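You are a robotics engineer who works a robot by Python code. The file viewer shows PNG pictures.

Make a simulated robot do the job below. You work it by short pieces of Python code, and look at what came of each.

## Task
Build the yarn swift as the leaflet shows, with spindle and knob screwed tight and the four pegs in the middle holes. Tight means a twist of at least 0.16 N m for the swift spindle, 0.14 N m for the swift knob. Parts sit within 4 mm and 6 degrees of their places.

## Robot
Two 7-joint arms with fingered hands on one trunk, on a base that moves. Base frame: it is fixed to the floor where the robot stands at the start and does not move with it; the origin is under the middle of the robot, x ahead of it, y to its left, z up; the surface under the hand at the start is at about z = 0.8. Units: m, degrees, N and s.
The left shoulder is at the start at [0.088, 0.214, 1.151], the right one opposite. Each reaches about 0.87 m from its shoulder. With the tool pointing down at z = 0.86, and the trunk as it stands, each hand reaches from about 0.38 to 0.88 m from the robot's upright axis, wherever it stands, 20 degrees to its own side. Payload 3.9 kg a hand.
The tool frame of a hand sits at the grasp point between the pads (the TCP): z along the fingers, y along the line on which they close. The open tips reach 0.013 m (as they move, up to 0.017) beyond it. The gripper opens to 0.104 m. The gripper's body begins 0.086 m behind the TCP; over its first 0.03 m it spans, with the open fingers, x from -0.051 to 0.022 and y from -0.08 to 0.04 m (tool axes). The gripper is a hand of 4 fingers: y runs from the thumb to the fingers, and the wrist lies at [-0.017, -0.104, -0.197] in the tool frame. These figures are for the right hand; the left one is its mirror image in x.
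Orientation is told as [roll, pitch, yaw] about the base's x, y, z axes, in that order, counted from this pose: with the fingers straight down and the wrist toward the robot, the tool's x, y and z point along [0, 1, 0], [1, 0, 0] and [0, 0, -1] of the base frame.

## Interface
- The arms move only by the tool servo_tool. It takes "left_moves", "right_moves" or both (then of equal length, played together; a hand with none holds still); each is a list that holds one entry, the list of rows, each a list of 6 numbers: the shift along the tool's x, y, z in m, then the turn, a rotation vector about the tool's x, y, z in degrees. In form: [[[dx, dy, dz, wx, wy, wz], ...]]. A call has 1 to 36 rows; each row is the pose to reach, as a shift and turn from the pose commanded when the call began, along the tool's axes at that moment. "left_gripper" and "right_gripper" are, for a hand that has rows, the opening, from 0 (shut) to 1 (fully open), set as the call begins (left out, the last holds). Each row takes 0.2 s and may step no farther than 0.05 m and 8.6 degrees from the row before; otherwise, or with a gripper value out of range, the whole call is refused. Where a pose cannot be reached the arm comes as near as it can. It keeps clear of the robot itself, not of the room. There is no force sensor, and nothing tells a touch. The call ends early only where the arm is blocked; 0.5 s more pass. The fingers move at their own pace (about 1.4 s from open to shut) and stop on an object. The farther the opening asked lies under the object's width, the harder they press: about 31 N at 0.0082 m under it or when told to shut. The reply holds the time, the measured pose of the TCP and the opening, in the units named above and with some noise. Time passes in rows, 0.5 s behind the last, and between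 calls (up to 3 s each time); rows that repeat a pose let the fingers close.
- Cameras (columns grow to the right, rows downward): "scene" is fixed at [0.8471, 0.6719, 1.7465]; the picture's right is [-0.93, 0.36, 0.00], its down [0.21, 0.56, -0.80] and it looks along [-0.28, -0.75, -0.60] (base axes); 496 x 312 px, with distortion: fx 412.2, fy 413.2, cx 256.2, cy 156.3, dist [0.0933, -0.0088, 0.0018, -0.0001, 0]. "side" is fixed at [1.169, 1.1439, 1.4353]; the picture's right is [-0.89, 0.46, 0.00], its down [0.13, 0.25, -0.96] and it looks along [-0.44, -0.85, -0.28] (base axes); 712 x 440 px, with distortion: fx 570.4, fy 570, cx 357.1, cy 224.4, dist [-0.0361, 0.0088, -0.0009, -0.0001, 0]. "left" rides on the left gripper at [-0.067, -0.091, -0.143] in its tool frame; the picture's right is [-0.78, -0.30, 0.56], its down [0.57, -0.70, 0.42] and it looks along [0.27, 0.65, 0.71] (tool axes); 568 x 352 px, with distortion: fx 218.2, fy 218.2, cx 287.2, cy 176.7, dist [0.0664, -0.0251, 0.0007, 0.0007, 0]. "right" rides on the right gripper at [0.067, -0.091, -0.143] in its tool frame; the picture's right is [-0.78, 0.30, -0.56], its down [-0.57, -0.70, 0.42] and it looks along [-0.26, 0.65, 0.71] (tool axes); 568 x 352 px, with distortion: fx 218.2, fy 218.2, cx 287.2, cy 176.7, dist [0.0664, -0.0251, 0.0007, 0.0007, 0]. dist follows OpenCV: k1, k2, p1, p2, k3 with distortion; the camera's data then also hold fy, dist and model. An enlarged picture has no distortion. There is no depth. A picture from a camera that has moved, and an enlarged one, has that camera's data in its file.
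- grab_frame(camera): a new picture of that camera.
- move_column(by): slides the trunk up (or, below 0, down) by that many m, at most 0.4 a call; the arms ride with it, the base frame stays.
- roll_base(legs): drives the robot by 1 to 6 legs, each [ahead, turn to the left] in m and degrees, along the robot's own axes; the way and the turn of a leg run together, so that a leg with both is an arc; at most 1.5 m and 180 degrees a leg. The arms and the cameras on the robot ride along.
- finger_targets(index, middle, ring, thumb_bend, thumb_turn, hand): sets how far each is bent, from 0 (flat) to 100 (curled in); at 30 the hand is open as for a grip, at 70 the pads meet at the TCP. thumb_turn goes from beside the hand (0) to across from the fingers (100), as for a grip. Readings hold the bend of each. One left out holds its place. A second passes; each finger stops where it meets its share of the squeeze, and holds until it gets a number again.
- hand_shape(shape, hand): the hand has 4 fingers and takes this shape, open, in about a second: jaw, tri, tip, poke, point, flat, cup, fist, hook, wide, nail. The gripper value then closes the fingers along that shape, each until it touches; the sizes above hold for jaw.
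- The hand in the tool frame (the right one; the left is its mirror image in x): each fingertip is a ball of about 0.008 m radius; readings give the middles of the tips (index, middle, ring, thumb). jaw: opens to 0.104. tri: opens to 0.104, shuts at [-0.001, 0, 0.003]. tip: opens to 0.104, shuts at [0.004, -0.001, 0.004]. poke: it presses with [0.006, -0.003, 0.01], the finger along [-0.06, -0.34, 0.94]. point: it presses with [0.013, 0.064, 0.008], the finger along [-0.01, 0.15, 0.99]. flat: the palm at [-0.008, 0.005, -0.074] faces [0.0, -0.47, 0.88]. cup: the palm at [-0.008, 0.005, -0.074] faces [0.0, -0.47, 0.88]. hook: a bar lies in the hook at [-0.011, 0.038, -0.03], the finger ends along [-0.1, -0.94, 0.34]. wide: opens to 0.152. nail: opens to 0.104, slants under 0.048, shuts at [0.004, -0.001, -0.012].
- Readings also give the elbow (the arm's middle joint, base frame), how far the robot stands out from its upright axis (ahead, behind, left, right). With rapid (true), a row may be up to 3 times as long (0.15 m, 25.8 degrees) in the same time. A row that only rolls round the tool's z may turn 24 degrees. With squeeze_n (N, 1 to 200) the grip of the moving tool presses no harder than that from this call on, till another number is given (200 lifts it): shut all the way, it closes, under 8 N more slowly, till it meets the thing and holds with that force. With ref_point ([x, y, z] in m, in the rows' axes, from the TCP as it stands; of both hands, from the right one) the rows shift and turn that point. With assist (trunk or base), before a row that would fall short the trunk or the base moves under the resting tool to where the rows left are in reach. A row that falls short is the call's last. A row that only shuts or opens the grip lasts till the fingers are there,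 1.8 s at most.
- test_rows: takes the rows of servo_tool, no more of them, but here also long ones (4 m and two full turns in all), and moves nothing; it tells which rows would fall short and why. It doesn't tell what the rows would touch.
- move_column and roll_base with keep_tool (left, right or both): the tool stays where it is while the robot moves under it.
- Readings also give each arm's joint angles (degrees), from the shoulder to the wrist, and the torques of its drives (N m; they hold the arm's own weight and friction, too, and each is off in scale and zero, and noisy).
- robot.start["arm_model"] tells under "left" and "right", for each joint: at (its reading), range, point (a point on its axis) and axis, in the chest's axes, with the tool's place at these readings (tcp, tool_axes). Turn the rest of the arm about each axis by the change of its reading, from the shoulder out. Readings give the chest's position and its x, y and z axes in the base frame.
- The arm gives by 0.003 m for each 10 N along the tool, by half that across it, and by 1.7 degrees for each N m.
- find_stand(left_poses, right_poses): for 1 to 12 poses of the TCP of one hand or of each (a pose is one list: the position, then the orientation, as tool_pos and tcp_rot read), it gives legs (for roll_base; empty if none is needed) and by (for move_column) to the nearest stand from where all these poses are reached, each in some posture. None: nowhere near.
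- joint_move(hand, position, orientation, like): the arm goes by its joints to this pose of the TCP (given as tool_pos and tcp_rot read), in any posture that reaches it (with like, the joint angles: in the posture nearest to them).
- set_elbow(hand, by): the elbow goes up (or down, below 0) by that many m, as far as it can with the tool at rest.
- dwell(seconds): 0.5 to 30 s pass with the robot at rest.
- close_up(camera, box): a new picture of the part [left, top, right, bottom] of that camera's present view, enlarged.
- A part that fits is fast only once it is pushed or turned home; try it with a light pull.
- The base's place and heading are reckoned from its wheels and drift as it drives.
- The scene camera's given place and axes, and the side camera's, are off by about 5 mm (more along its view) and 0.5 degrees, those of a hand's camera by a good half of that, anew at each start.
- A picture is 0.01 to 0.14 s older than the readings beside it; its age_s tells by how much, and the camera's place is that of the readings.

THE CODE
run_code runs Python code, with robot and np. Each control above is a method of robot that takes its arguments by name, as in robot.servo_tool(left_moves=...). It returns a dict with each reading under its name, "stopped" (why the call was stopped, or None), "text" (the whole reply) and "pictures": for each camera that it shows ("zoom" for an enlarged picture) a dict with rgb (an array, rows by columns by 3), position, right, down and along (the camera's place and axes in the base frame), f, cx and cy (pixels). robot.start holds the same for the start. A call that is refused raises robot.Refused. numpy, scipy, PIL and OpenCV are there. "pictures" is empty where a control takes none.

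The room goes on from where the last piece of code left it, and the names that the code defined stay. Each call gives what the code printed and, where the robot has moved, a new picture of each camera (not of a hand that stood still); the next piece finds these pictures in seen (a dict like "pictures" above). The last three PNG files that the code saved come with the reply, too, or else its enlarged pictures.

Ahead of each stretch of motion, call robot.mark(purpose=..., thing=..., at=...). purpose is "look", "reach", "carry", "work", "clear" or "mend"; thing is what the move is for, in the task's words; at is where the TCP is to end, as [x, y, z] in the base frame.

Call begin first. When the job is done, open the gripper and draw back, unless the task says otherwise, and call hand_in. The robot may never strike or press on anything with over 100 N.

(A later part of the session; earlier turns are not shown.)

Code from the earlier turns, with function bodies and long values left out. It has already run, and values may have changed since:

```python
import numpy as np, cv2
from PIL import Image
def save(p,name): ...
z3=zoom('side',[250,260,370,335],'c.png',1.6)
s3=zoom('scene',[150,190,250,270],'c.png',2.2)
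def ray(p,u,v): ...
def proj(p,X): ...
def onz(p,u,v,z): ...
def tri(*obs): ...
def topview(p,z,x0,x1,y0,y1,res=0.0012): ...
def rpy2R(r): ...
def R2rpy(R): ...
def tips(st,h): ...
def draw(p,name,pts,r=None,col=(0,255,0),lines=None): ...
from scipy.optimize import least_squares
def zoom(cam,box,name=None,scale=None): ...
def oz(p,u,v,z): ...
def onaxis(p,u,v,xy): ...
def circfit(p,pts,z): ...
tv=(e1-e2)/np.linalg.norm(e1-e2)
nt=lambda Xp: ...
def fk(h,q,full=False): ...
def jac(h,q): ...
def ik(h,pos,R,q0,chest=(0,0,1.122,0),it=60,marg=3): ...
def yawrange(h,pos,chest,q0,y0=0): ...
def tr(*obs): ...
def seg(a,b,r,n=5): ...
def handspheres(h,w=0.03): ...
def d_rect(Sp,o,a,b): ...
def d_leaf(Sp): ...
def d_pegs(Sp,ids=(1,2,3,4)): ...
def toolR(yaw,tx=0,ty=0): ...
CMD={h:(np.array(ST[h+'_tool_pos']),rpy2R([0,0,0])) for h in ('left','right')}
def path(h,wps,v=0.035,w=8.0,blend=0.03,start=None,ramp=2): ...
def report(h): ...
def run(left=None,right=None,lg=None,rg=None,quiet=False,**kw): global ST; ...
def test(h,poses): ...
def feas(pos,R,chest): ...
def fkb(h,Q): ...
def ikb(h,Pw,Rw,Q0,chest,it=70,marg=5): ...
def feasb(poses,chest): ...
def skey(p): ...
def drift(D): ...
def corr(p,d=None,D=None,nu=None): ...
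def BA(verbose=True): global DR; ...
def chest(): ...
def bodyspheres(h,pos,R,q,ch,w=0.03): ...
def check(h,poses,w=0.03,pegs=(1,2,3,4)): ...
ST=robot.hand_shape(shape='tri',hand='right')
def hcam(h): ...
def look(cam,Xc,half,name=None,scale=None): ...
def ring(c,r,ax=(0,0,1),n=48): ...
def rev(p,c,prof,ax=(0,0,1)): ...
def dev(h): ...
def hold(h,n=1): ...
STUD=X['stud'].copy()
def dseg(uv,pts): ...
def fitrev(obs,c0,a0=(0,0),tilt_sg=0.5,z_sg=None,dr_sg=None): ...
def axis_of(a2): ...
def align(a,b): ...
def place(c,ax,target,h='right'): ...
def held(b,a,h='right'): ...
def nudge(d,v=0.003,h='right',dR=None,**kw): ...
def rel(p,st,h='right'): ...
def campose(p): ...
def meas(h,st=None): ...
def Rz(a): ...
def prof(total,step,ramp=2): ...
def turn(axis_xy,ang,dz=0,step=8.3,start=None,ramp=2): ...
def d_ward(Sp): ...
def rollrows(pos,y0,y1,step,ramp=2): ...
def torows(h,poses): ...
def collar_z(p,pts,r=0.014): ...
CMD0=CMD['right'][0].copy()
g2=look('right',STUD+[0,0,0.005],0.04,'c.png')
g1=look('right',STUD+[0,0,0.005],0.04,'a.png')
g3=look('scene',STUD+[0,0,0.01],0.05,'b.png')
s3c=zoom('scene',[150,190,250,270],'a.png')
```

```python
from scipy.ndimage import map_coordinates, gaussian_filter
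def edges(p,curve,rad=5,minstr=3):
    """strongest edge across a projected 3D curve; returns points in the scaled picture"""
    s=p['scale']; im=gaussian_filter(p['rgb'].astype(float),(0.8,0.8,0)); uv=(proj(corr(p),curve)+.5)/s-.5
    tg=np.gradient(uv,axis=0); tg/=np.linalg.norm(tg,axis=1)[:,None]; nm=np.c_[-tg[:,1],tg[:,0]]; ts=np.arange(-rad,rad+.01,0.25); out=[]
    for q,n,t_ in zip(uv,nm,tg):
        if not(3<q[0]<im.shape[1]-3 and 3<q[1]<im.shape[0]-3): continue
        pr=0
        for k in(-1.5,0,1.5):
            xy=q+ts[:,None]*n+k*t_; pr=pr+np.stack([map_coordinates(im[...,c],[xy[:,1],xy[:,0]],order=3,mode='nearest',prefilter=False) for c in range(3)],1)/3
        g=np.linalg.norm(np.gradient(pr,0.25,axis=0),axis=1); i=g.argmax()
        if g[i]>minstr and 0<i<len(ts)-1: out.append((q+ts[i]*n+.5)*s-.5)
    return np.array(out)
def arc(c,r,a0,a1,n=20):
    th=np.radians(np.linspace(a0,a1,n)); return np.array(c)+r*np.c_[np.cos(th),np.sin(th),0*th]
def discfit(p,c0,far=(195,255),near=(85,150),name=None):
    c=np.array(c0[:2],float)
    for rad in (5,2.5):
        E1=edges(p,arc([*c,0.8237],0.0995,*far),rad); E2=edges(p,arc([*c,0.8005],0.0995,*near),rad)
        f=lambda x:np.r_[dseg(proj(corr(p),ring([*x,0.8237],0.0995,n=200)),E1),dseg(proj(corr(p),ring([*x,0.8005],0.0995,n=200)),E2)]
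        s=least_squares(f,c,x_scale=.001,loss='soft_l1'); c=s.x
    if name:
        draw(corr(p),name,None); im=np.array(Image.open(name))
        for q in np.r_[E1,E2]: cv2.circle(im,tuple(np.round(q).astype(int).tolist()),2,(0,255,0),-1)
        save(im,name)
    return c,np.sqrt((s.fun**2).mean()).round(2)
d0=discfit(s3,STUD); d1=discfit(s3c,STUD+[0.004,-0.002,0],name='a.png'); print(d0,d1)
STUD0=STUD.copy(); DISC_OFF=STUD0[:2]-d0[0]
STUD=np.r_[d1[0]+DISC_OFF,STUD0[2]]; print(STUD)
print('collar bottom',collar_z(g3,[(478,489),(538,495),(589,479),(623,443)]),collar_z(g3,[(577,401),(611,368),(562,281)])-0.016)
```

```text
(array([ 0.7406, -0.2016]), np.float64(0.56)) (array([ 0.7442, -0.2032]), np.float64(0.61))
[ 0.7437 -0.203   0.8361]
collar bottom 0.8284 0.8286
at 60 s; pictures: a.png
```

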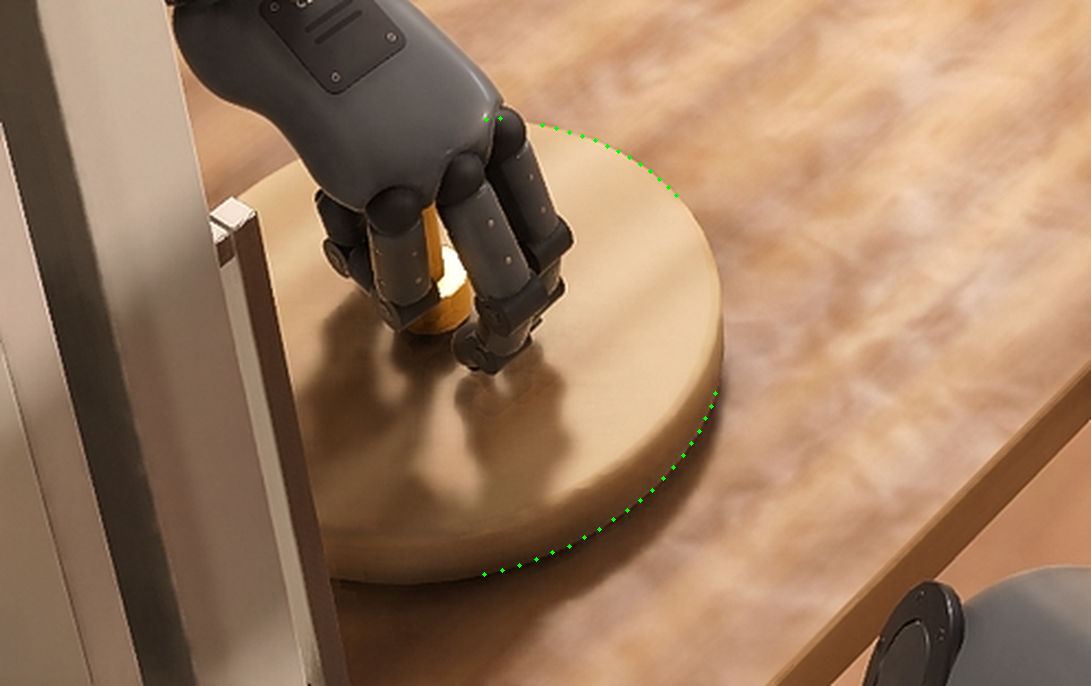

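```python
DEVB=np.array([0.0012,-0.0008,0])
pc=np.r_[STUD[:2],0.8415]-DEVB
pe=pc-0.042*tv+[0,0,-0.001]
robot.mark(purpose='work',thing='swift spindle',at=pe.tolist())
run(right=[(pc,toolR(120))]*3,rg=0.1,squeeze_n=20); print(ST['right_fingertips'])
ss=prof(240,8.4)
ps=[(pc+(pe-pc)*np.clip(s*1.4,0,1),toolR(120-240*s)) for s in ss]
run(right=ps); print(ST['right_fingertips'])
s3c=zoom('scene',[150,180,250,260],'a.png'); g2=look('right',pe-[0,0,0.002],0.04,'b.png'); z=look('side',pe,0.05,'c.png')
```

```text
right t=60.7 pos [ 0.742  -0.2036  0.8407] rot [0.1, -0.1, 119.7] dev mm [-0.4 -1.4 -0.8] deg [ 0.05  0.11 -0.22] w 0.0211 
   q [59.1, 22.1, -66.2, 37.7, 104.2, -87.9, -122.5] tau [18.31, 4.08, 4.91, 2.0, -0.09, -0.26, 0.02] elbow [0.5021, -0.2266, 1.1962] chest z 1.3211 stopped None
[[0.0075, 0.0162, 0.0038], [-0.0111, 0.0178, 0.0032], [-0.03, -0.0067, -0.0542], [0.0, -0.0203, 0.0018]]
right t=67.2 pos [ 0.7078 -0.2252  0.8393] rot [-0.1, -0.1, -120.2] dev mm [ 1.4 -1.6 -1.2] deg [-0.05  0.07 -0.13] w 0.0183 
   q [24.7, 3.2, -31.3, 66.2, -12.1, -109.4, 128.9] tau [10.28, -3.55, 1.41, 5.8, -0.07, -0.91, -0.18] elbow [0.3992, -0.1394, 1.0693] chest z 1.3234 stopped None
[[0.0075, 0.0162, 0.0038], [-0.0111, 0.0153, 0.0023], [-0.0307, -0.0043, -0.0639], [0.0002, -0.018, 0.001]]
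at 67 s; pictures: scene, right, side, a.png, b.png, c.png
```

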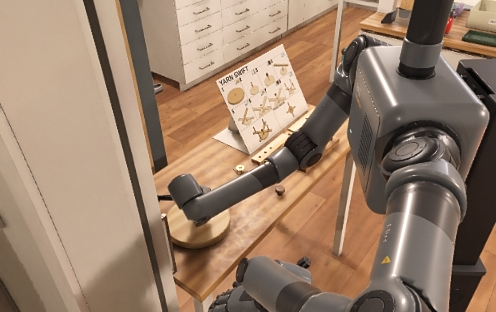

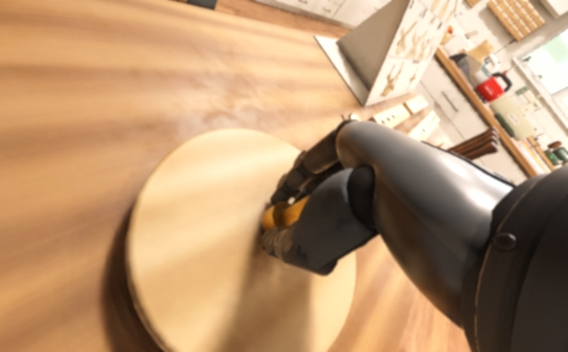

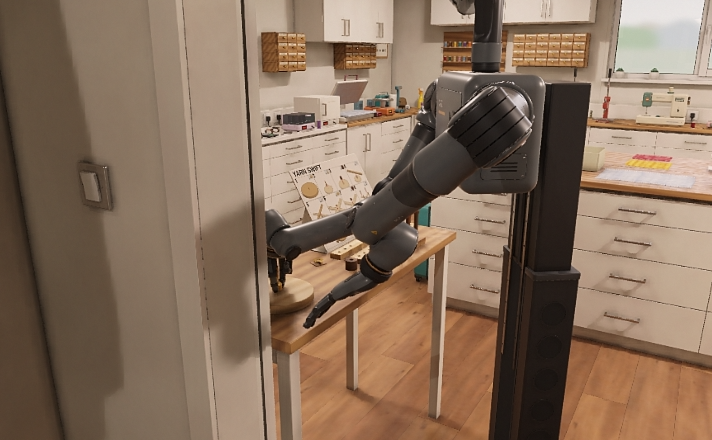

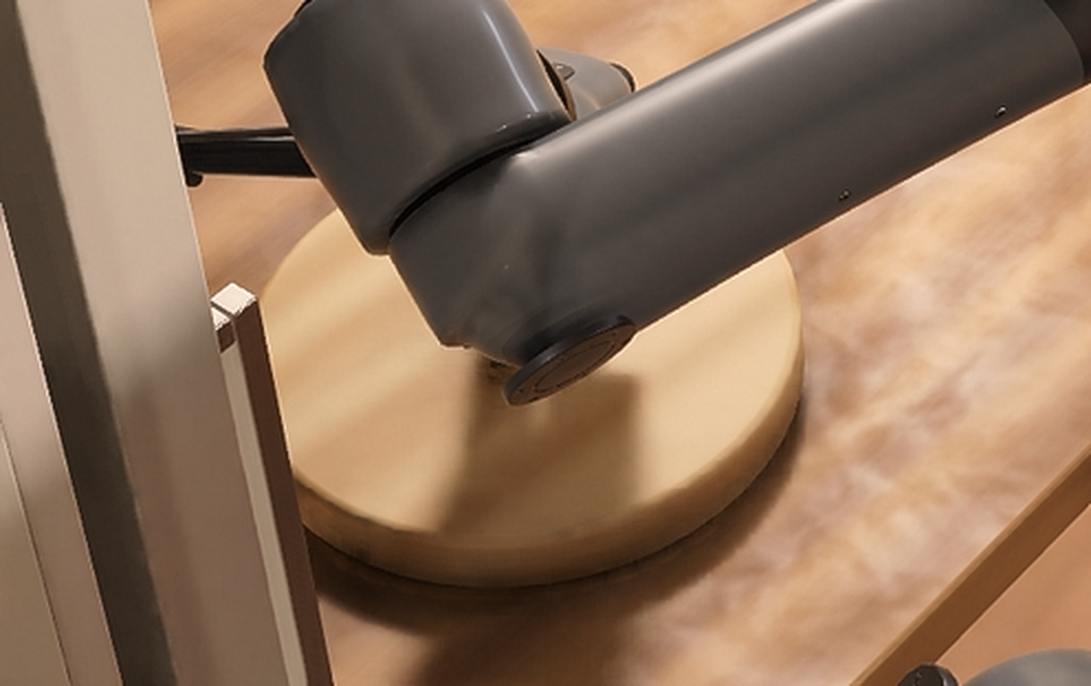

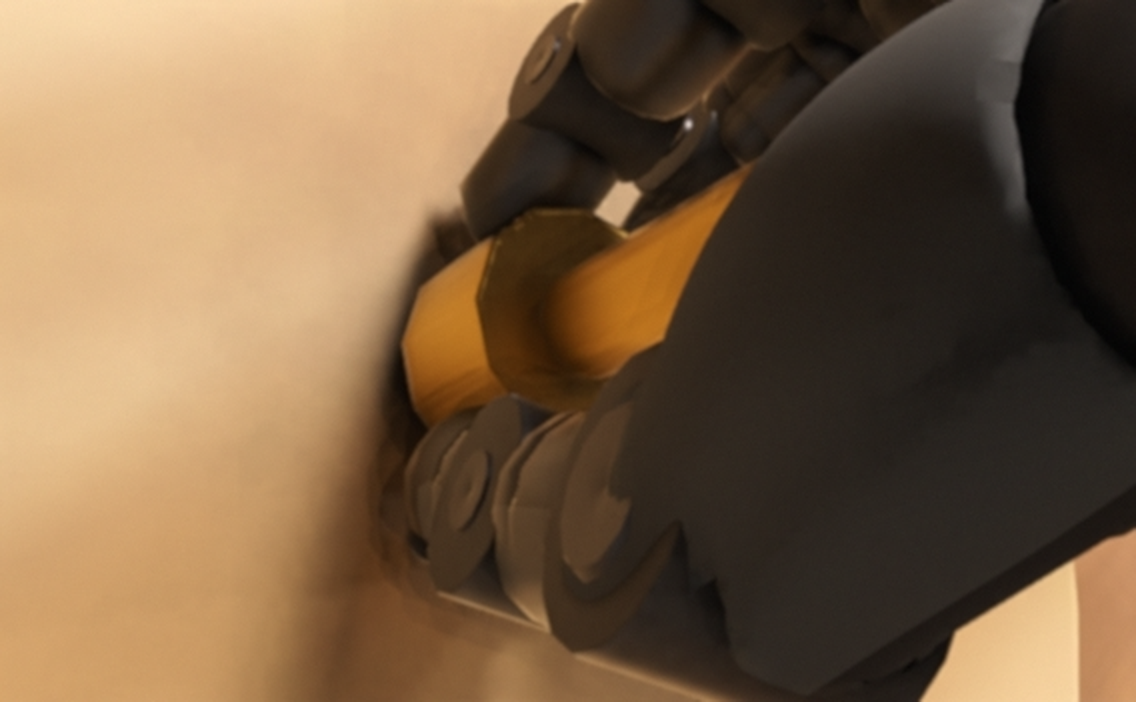

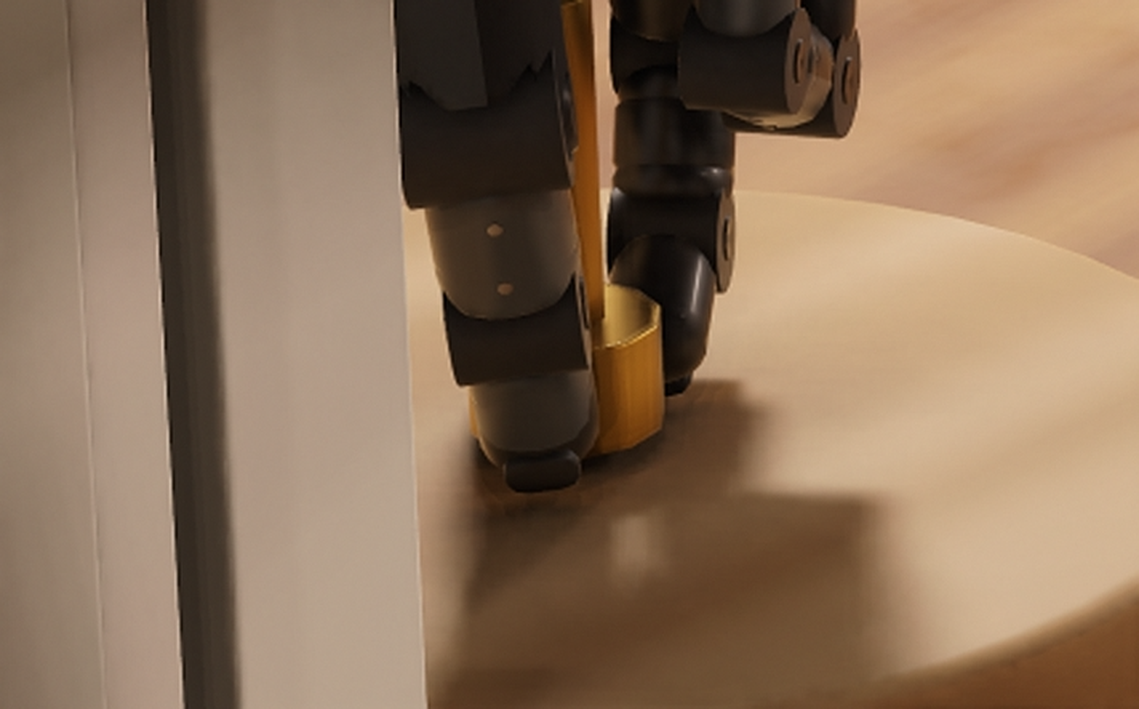

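```python
d1=discfit(s3c,pe+DEVB,far=(300,345),near=(60,150)); print(d1); STUD=np.r_[d1[0]+DISC_OFF,STUD0[2]]
run(right=hold('right'),rg=0.44,quiet=True)
run(right=rollrows(pe,-120,130,22))
g1=look('right',STUD+[0,0,0.005],0.04,'a.png'); g3=look('scene',STUD,0.075,'b.png'); g2=look('side',STUD+[0,0,0.005],0.04,'c.png')
```

```text
(array([ 0.7056, -0.2261]), np.float64(1.72))
right t=72.0 pos [ 0.7076 -0.2241  0.8404] rot [-0.1, 0.0, 129.9] dev mm [ 1.3 -0.5 -0.1] deg [ 0.08 -0.11 -0.05] w 0.0457 
   q [57.6, 31.1, -72.3, 51.6, 106.2, -88.4, -126.7] tau [17.91, 4.69, 5.24, 1.06, -0.21, -0.38, -0.01] elbow [0.4768, -0.2658, 1.2039] chest z 1.3217 stopped None
at 72 s; pictures: scene, right, side, a.png, b.png, c.png
```

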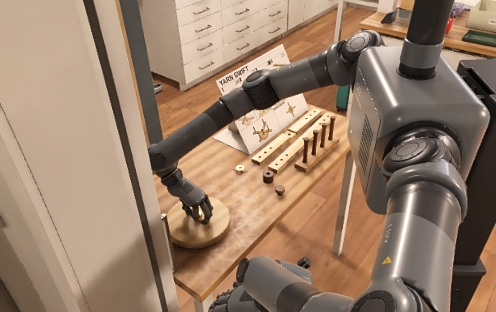

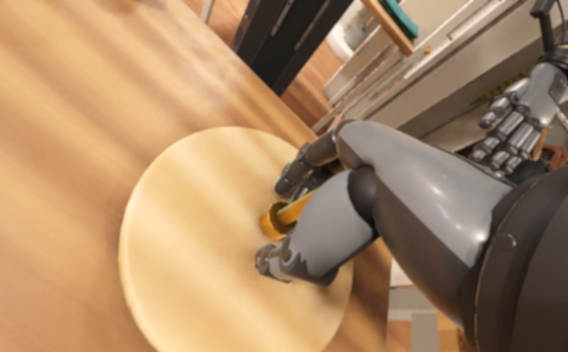

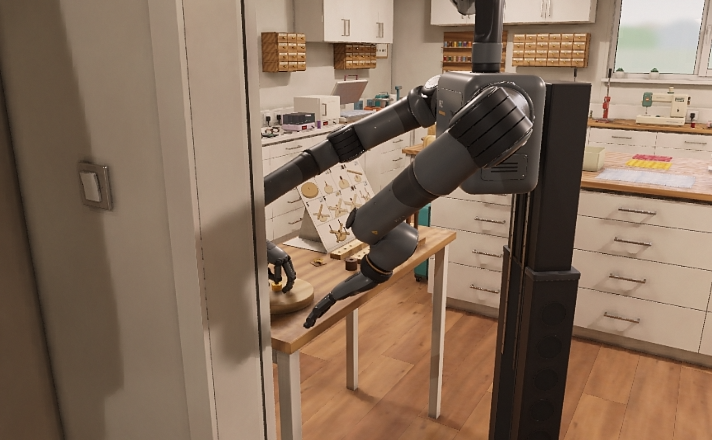

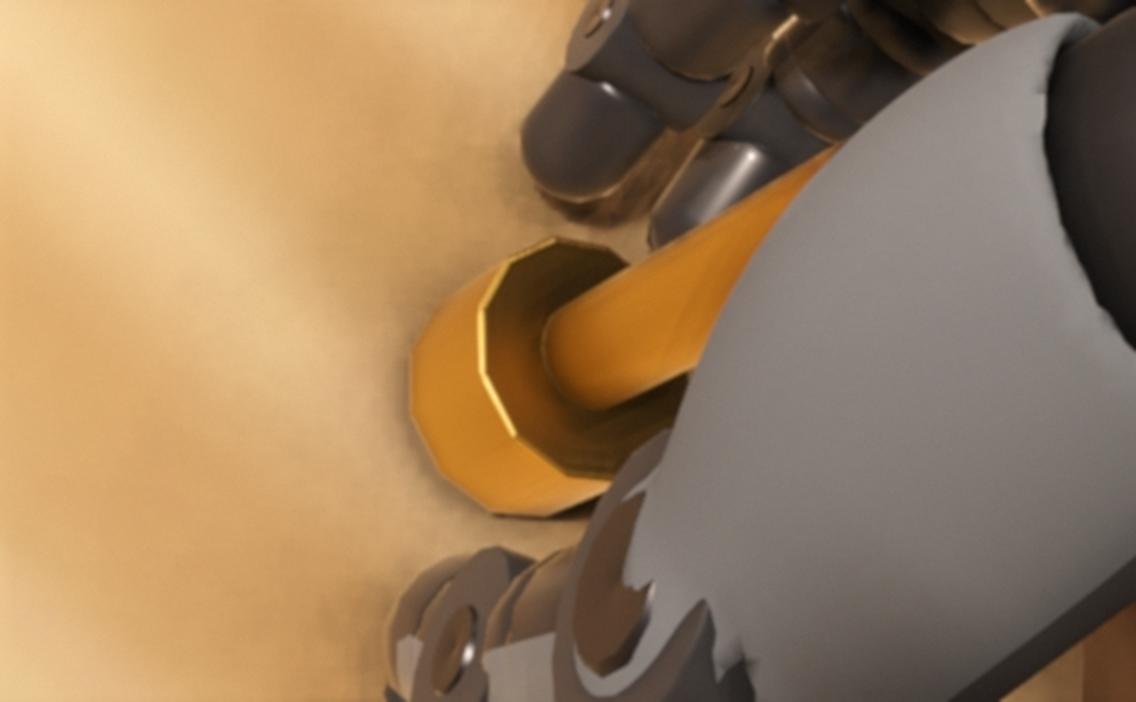

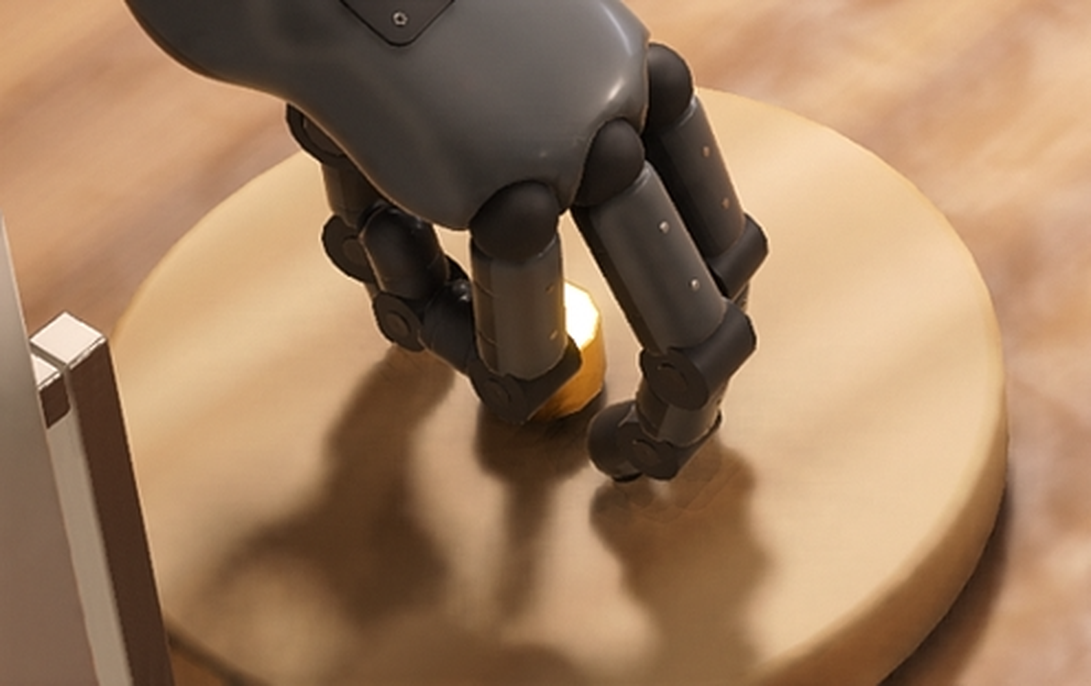

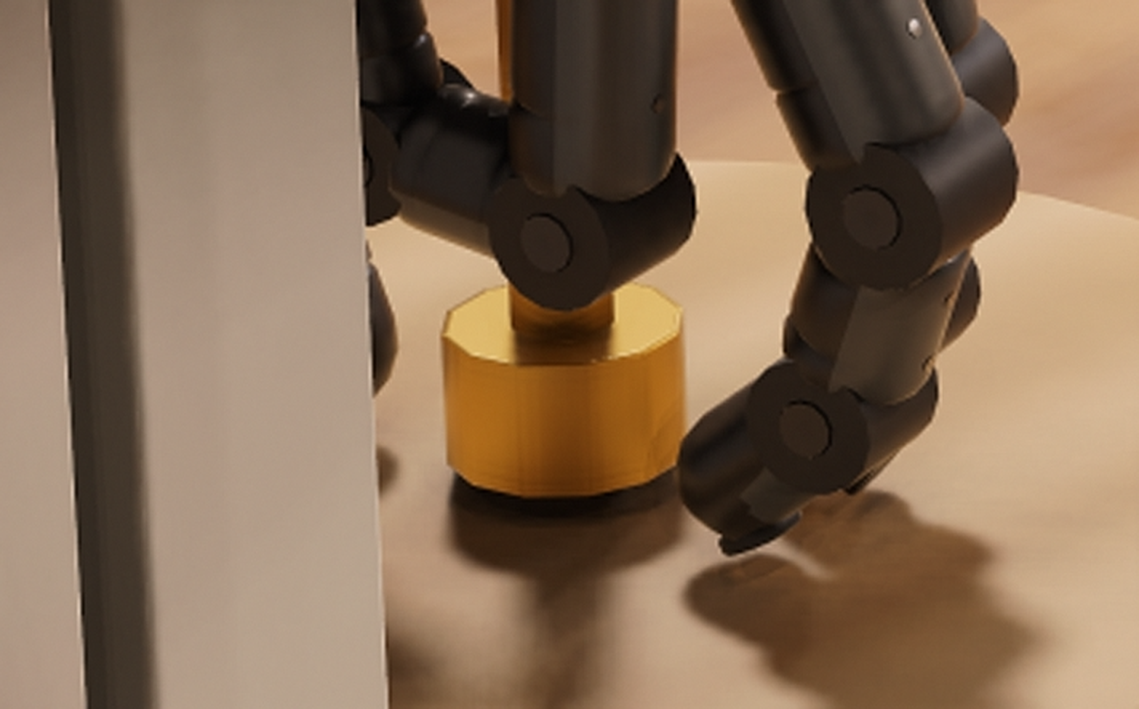

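```python
cN,aN=fitrev([(g1,'ring',0.014,0.016,[(506,263),(480,309),(481,373),(514,436),(567,476),(556,238),(608,248)],2),(g1,'ring',0.014,0,[(412,353),(411,414),(441,475),(492,514),(545,516)],2),(g2,'ring',0.014,0,[(449,468),(479,486),(534,496),(595,495),(651,481),(683,460)]),(g2,'ring',0.014,0.016,[(442,337),(474,358),(531,365),(595,364),(652,349),(683,331),(681,307),(652,288),(451,310)]),(g3,'ring',0.014,0,[(535,420),(560,418),(586,406),(603,385)])],np.r_[STUD[:2],0.827],tilt_sg=0.003)
s3c=zoom('scene',[150,180,250,260]); d1=discfit(s3c,cN,far=(180,240),near=(60,150)); print(d1)
def grain(p,c,name=None):
    th=np.arange(-0.09,0.09,0.001); Xg,Yg=np.meshgrid(th,th,indexing='ij'); q=dict(corr(p),scale=1)
    uv=proj(q,np.c_[c[0]-Xg.ravel(),c[1]-Yg.ravel(),np.full(Xg.size,0.8243)]).astype('float32').reshape(Xg.shape+(2,))
    im=cv2.remap(p['rgb'],uv[...,0],uv[...,1],cv2.INTER_CUBIC).astype(float); g=np.log(im[...,2]+1)-np.log(im[...,0]+1)
    g=gaussian_filter(g,1.5)-gaussian_filter(g,12)
    return np.clip(128+g*2500,0,255).astype('uint8')
save(cv2.resize(np.hstack([grain(s3,STUD0),grain(s3c,cN),grain(z3,STUD0),grain(zoom('side',[250,260,370,335]),cN)]),None,fx=1.6,fy=1.6),'a.png')
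```

```text
fit [ 0.706  -0.2258  0.8284] axis [-0.0038 -0.0014  1.    ] tilt 0.2 dr -0.00 rms 1.26 sd mm [0.1  0.1  0.07] deg [0.2 0.2]
(array([ 0.7067, -0.226 ]), np.float64(0.72))
at 72 s; pictures: a.png
```

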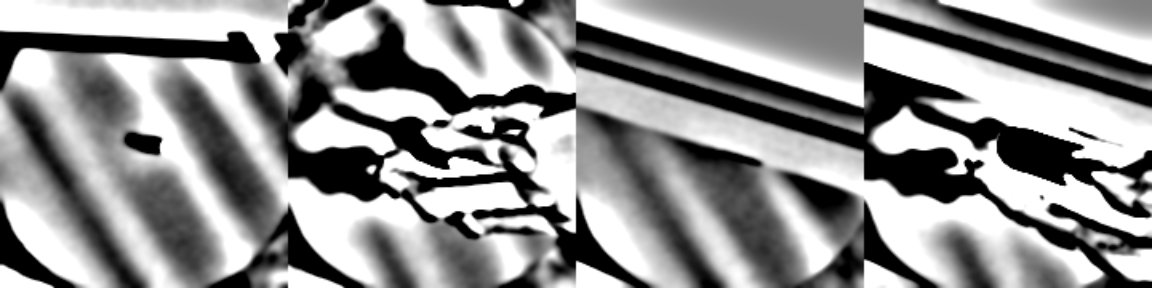

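```python
STUD=np.array([0.7062,-0.2259,0.8361]); gSide=g2
pc=np.r_[STUD[:2],0.8402]-DEVB
robot.mark(purpose='work',thing='swift spindle',at=pc.tolist())
run(right=[(pc,toolR(130))]*3,rg=0.1,squeeze_n=16); print(ST['right_fingertips'])
gA=look('right',STUD+[0,0,0.002],0.04,'a.png')
run(right=rollrows(pc,130,-120,12)); print(ST['right_fingertips'])
gB=look('right',STUD+[0,0,0.002],0.04,'b.png')
g2=look('side',STUD+[0,0,0.005],0.04,'c.png')
```

```text
right t=73.0 pos [ 0.7054 -0.2257  0.8407] rot [0.0, 0.1, 129.7] dev mm [ 0.4 -0.6  0.5] deg [-0.12 -0.08 -0.29] w 0.0192 
   q [57.4, 31.5, -72.3, 52.1, 106.1, -88.3, -126.4] tau [17.85, 4.44, 6.02, 1.35, -0.22, -0.43, -0.03] elbow [0.474, -0.2671, 1.203] chest z 1.3217 stopped None
[[0.0082, 0.0163, 0.0044], [-0.0111, 0.0159, 0.0044], [-0.0307, -0.0071, -0.0548], [0.0002, -0.0211, 0.0029]]
right t=78.1 pos [ 0.7061 -0.2261  0.8394] rot [0.1, 0.2, -120.0] dev mm [ 1.1 -1.  -0.8] deg [ 0.03 -0.21  0.01] w 0.0178 
   q [24.5, 3.8, -31.9, 66.7, -11.5, -109.2, 129.3] tau [13.41, -3.13, 2.15, 7.31, -1.09, -0.28, -0.06] elbow [0.3995, -0.1393, 1.0668] chest z 1.3228 stopped None
[[0.0082, 0.0163, 0.0044], [-0.011, 0.0147, 0.0031], [-0.0303, -0.0046, -0.0638], [-0.0011, -0.0198, 0.003]]
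at 78 s; pictures: scene, right, side, a.png, b.png, c.png
```

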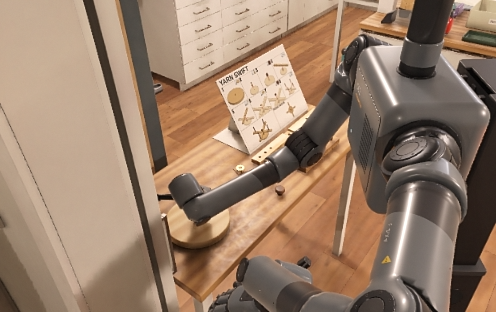

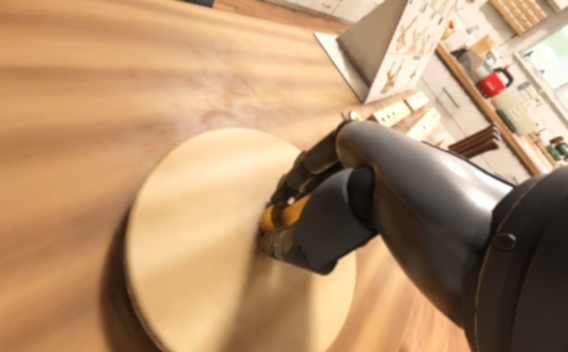

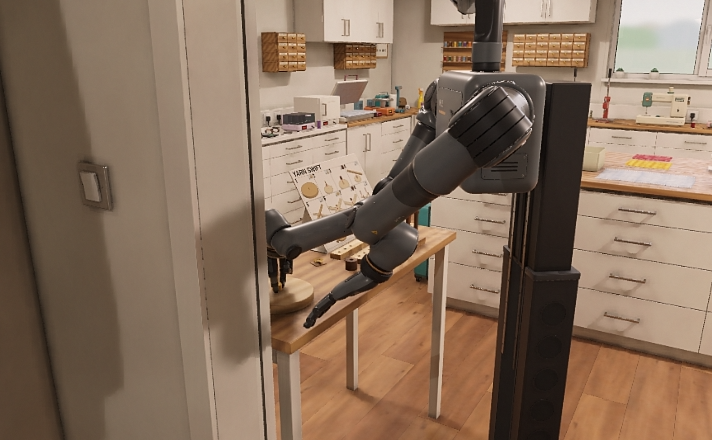

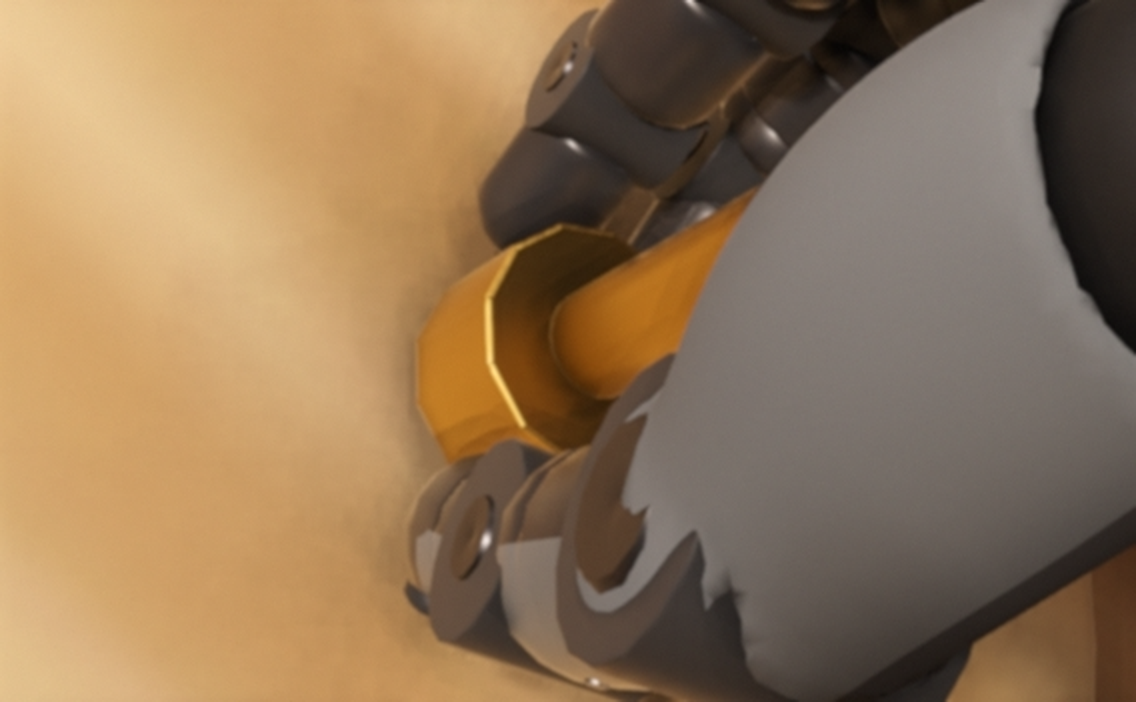

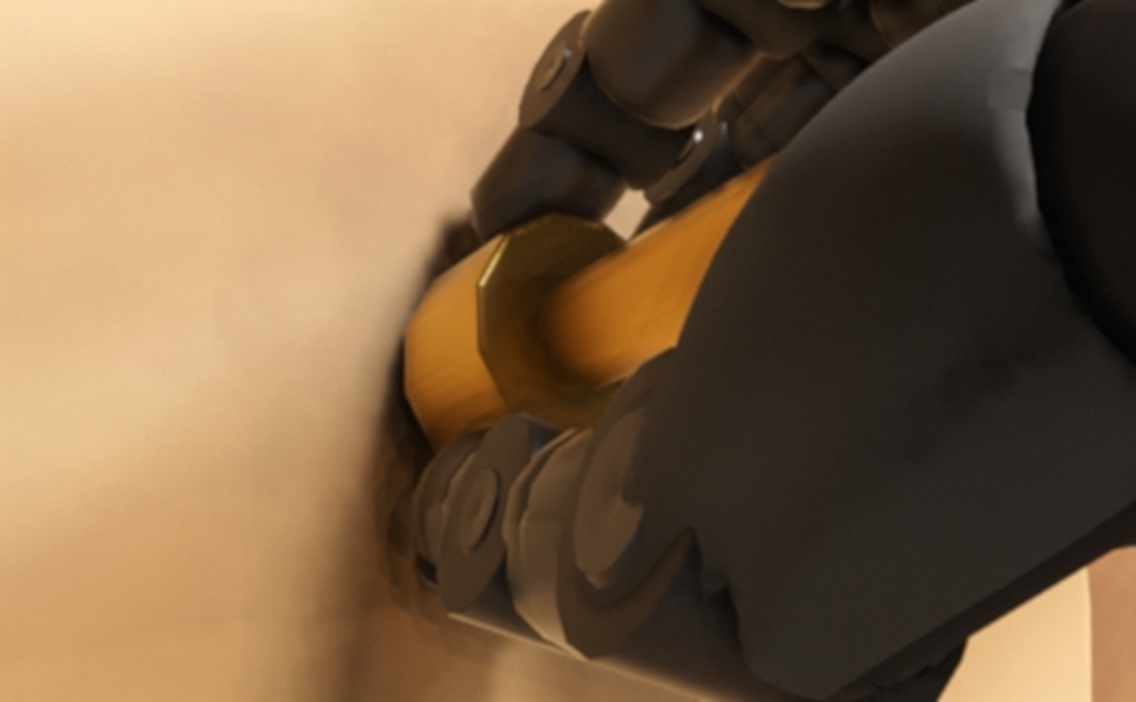

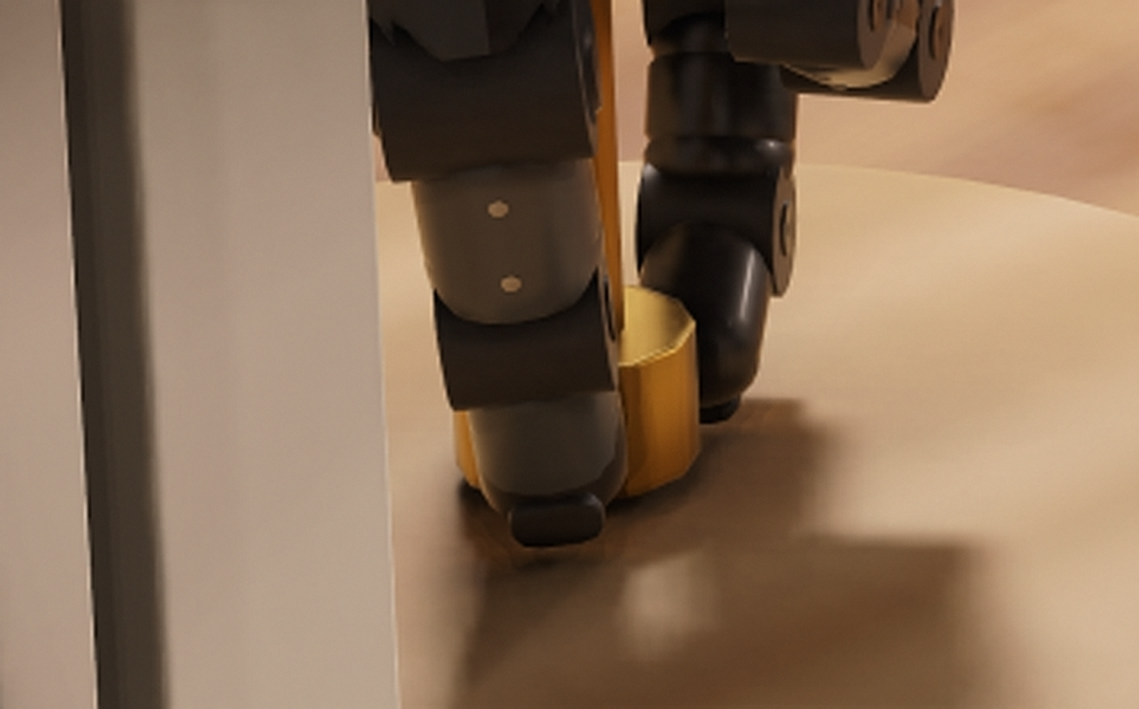

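```python
run(right=hold('right'),rg=0.44,quiet=True)
run(right=rollrows(pc,-120,130,22))
g1=look('right',STUD+[0,0,0.005],0.04,'a.png'); g2=look('side',STUD+[0,0,0.005],0.04,'c.png')
s3c=zoom('scene',[150,180,250,260]); d1=discfit(s3c,STUD,far=(180,240),near=(60,150)); print(d1)
top=lambda c_:(corr(g2),c_)
def ring_z(p,xy,z0,r=0.0138,a0=25,a1=115):
    E=edges(p,arc([*xy,z0],r,a0,a1,25),6)
    f=lambda z:dseg(proj(corr(p),ring(np.r_[xy,z[0]],r,n=96)),E)
    return least_squares(f,[z0],x_scale=.001,loss='soft_l1').x[0].round(5)
print('before',ring_z(gSide,STUD[:2],0.8284),'now',ring_z(g2,STUD[:2]+d1[0]-[0.7067,-0.226],0.8278))
```

```text
right t=83.1 pos [ 0.7038 -0.2258  0.84  ] rot [0.0, 0.0, 130.2] dev mm [-1.2 -0.7 -0.2] deg [-0.01  0.02  0.19] w 0.047 
   q [57.6, 31.2, -72.9, 51.6, 106.5, -88.3, -127.0] tau [17.46, 4.99, 5.68, 1.93, -0.25, -0.28, 0.04] elbow [0.4732, -0.2656, 1.2052] chest z 1.3229 stopped None
(array([ 0.7069, -0.2261]), np.float64(0.75))
before 0.82858 now 0.82767
at 83 s; pictures: scene, right, side, a.png, c.png
```

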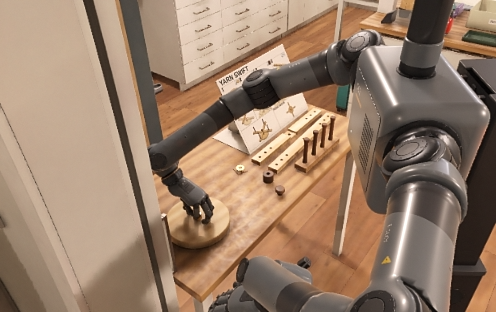

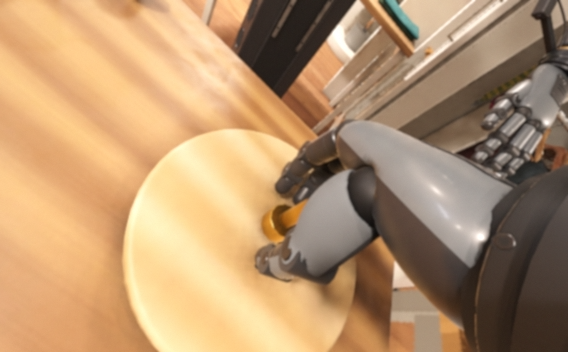

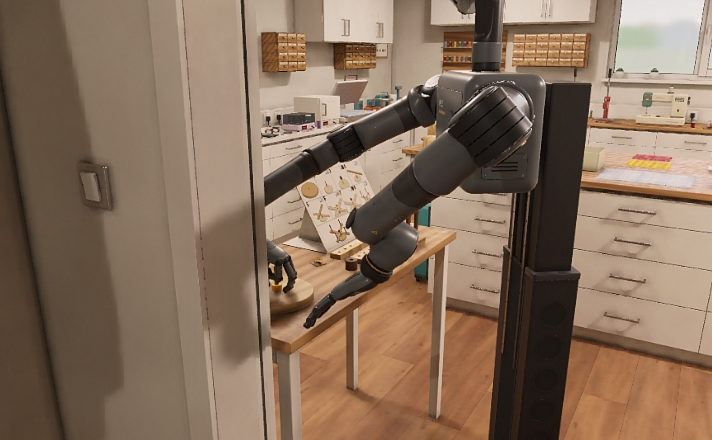

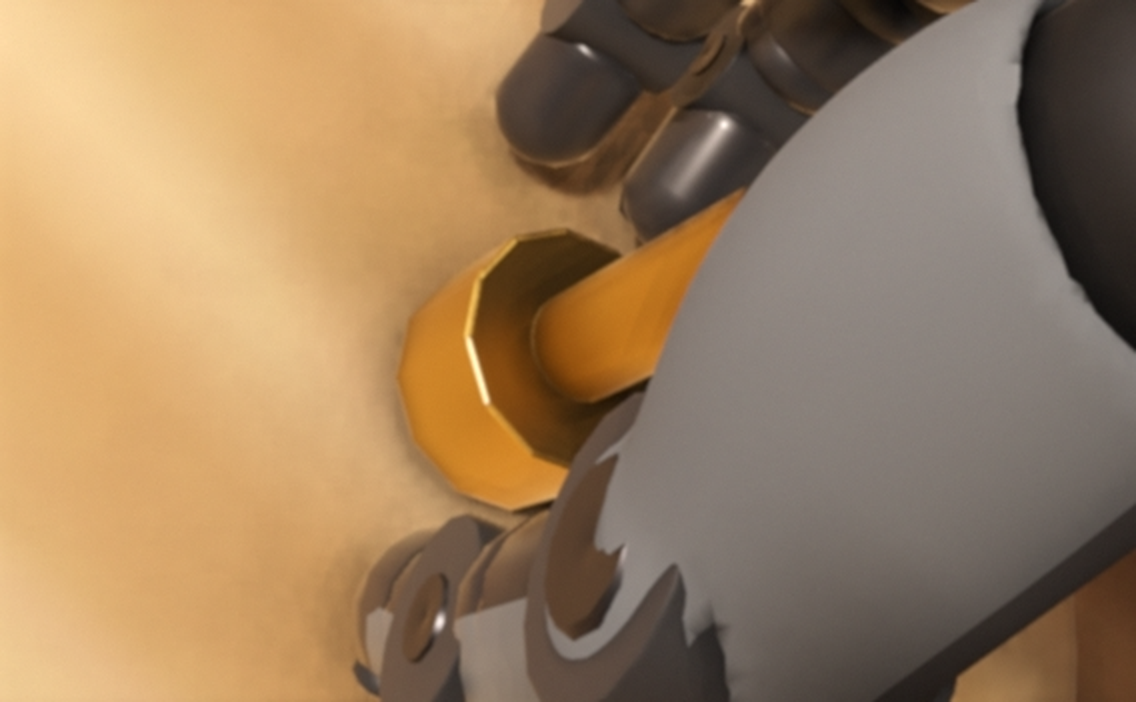

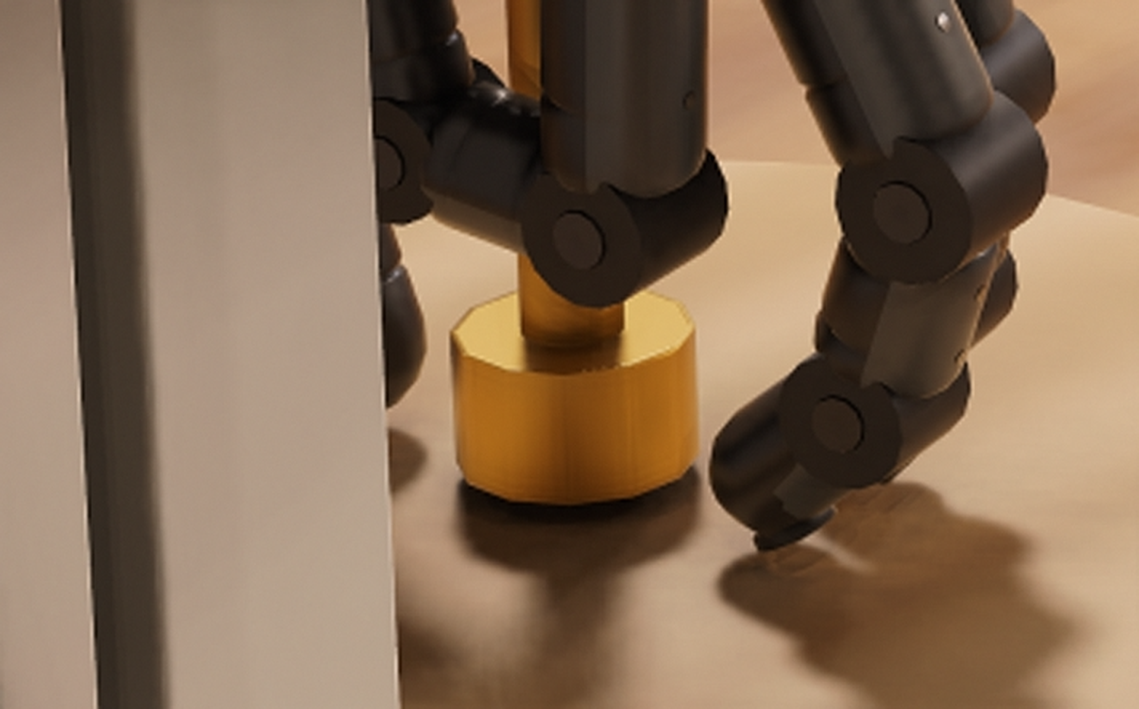

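```python
zz=look('side',np.r_[STUD[:2],0.815]+[-0.04,0,0],0.075,'a.png')
def ring_z(p,xy,z0,r=0.0138,a0=25,a1=115,rad=6):
    E=edges(p,arc([*xy,z0],r,a0,a1,25),rad)
    f=lambda z:dseg(proj(corr(p),ring(np.r_[xy,z[0]],r,n=300)),E)
    s=least_squares(f,[z0],x_scale=.001,loss='soft_l1'); return float(s.x[0].round(5)),len(E)
print('far top',ring_z(zz,STUD[:2],0.825,0.099,195,235),'near bottom',ring_z(zz,STUD[:2],0.801,0.0995,75,130))
robot.mark(purpose='work',thing='swift spindle',at=pc.tolist())
pc=np.r_[STUD[:2],0.8398]-[0.0004,-0.0007,0]
run(right=[(pc,toolR(130))]*3,rg=0.1,squeeze_n=16,quiet=True)
run(right=rollrows(pc,130,-120,12)); print(ST['right_fingertips'])
gB=look('right',STUD+[0,0,0.002],0.04,'b.png'); g2=look('side',STUD+[0,0,0.005],0.04,'c.png')
```

```text
far top (0.82472, 18) near bottom (0.8021, 17)
right t=89.9 pos [ 0.7067 -0.2264  0.8405] rot [-0.2, -0.2, -120.2] dev mm [ 0.9 -1.2  0.7] deg [-0.    0.24 -0.28] w 0.0204 
   q [25.1, 4.8, -33.3, 66.8, -9.4, -109.9, 130.4] tau [14.56, -0.68, 2.27, 8.35, -1.99, -0.25, 0.08] elbow [0.4005, -0.1447, 1.0703] chest z 1.322 stopped None
[[0.0079, 0.0173, 0.0039], [-0.0116, 0.0166, 0.0031], [-0.0303, -0.0045, -0.064], [0.0002, -0.0173, 0.0023]]
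at 90 s; pictures: scene, right, side, a.png, b.png, c.png
```

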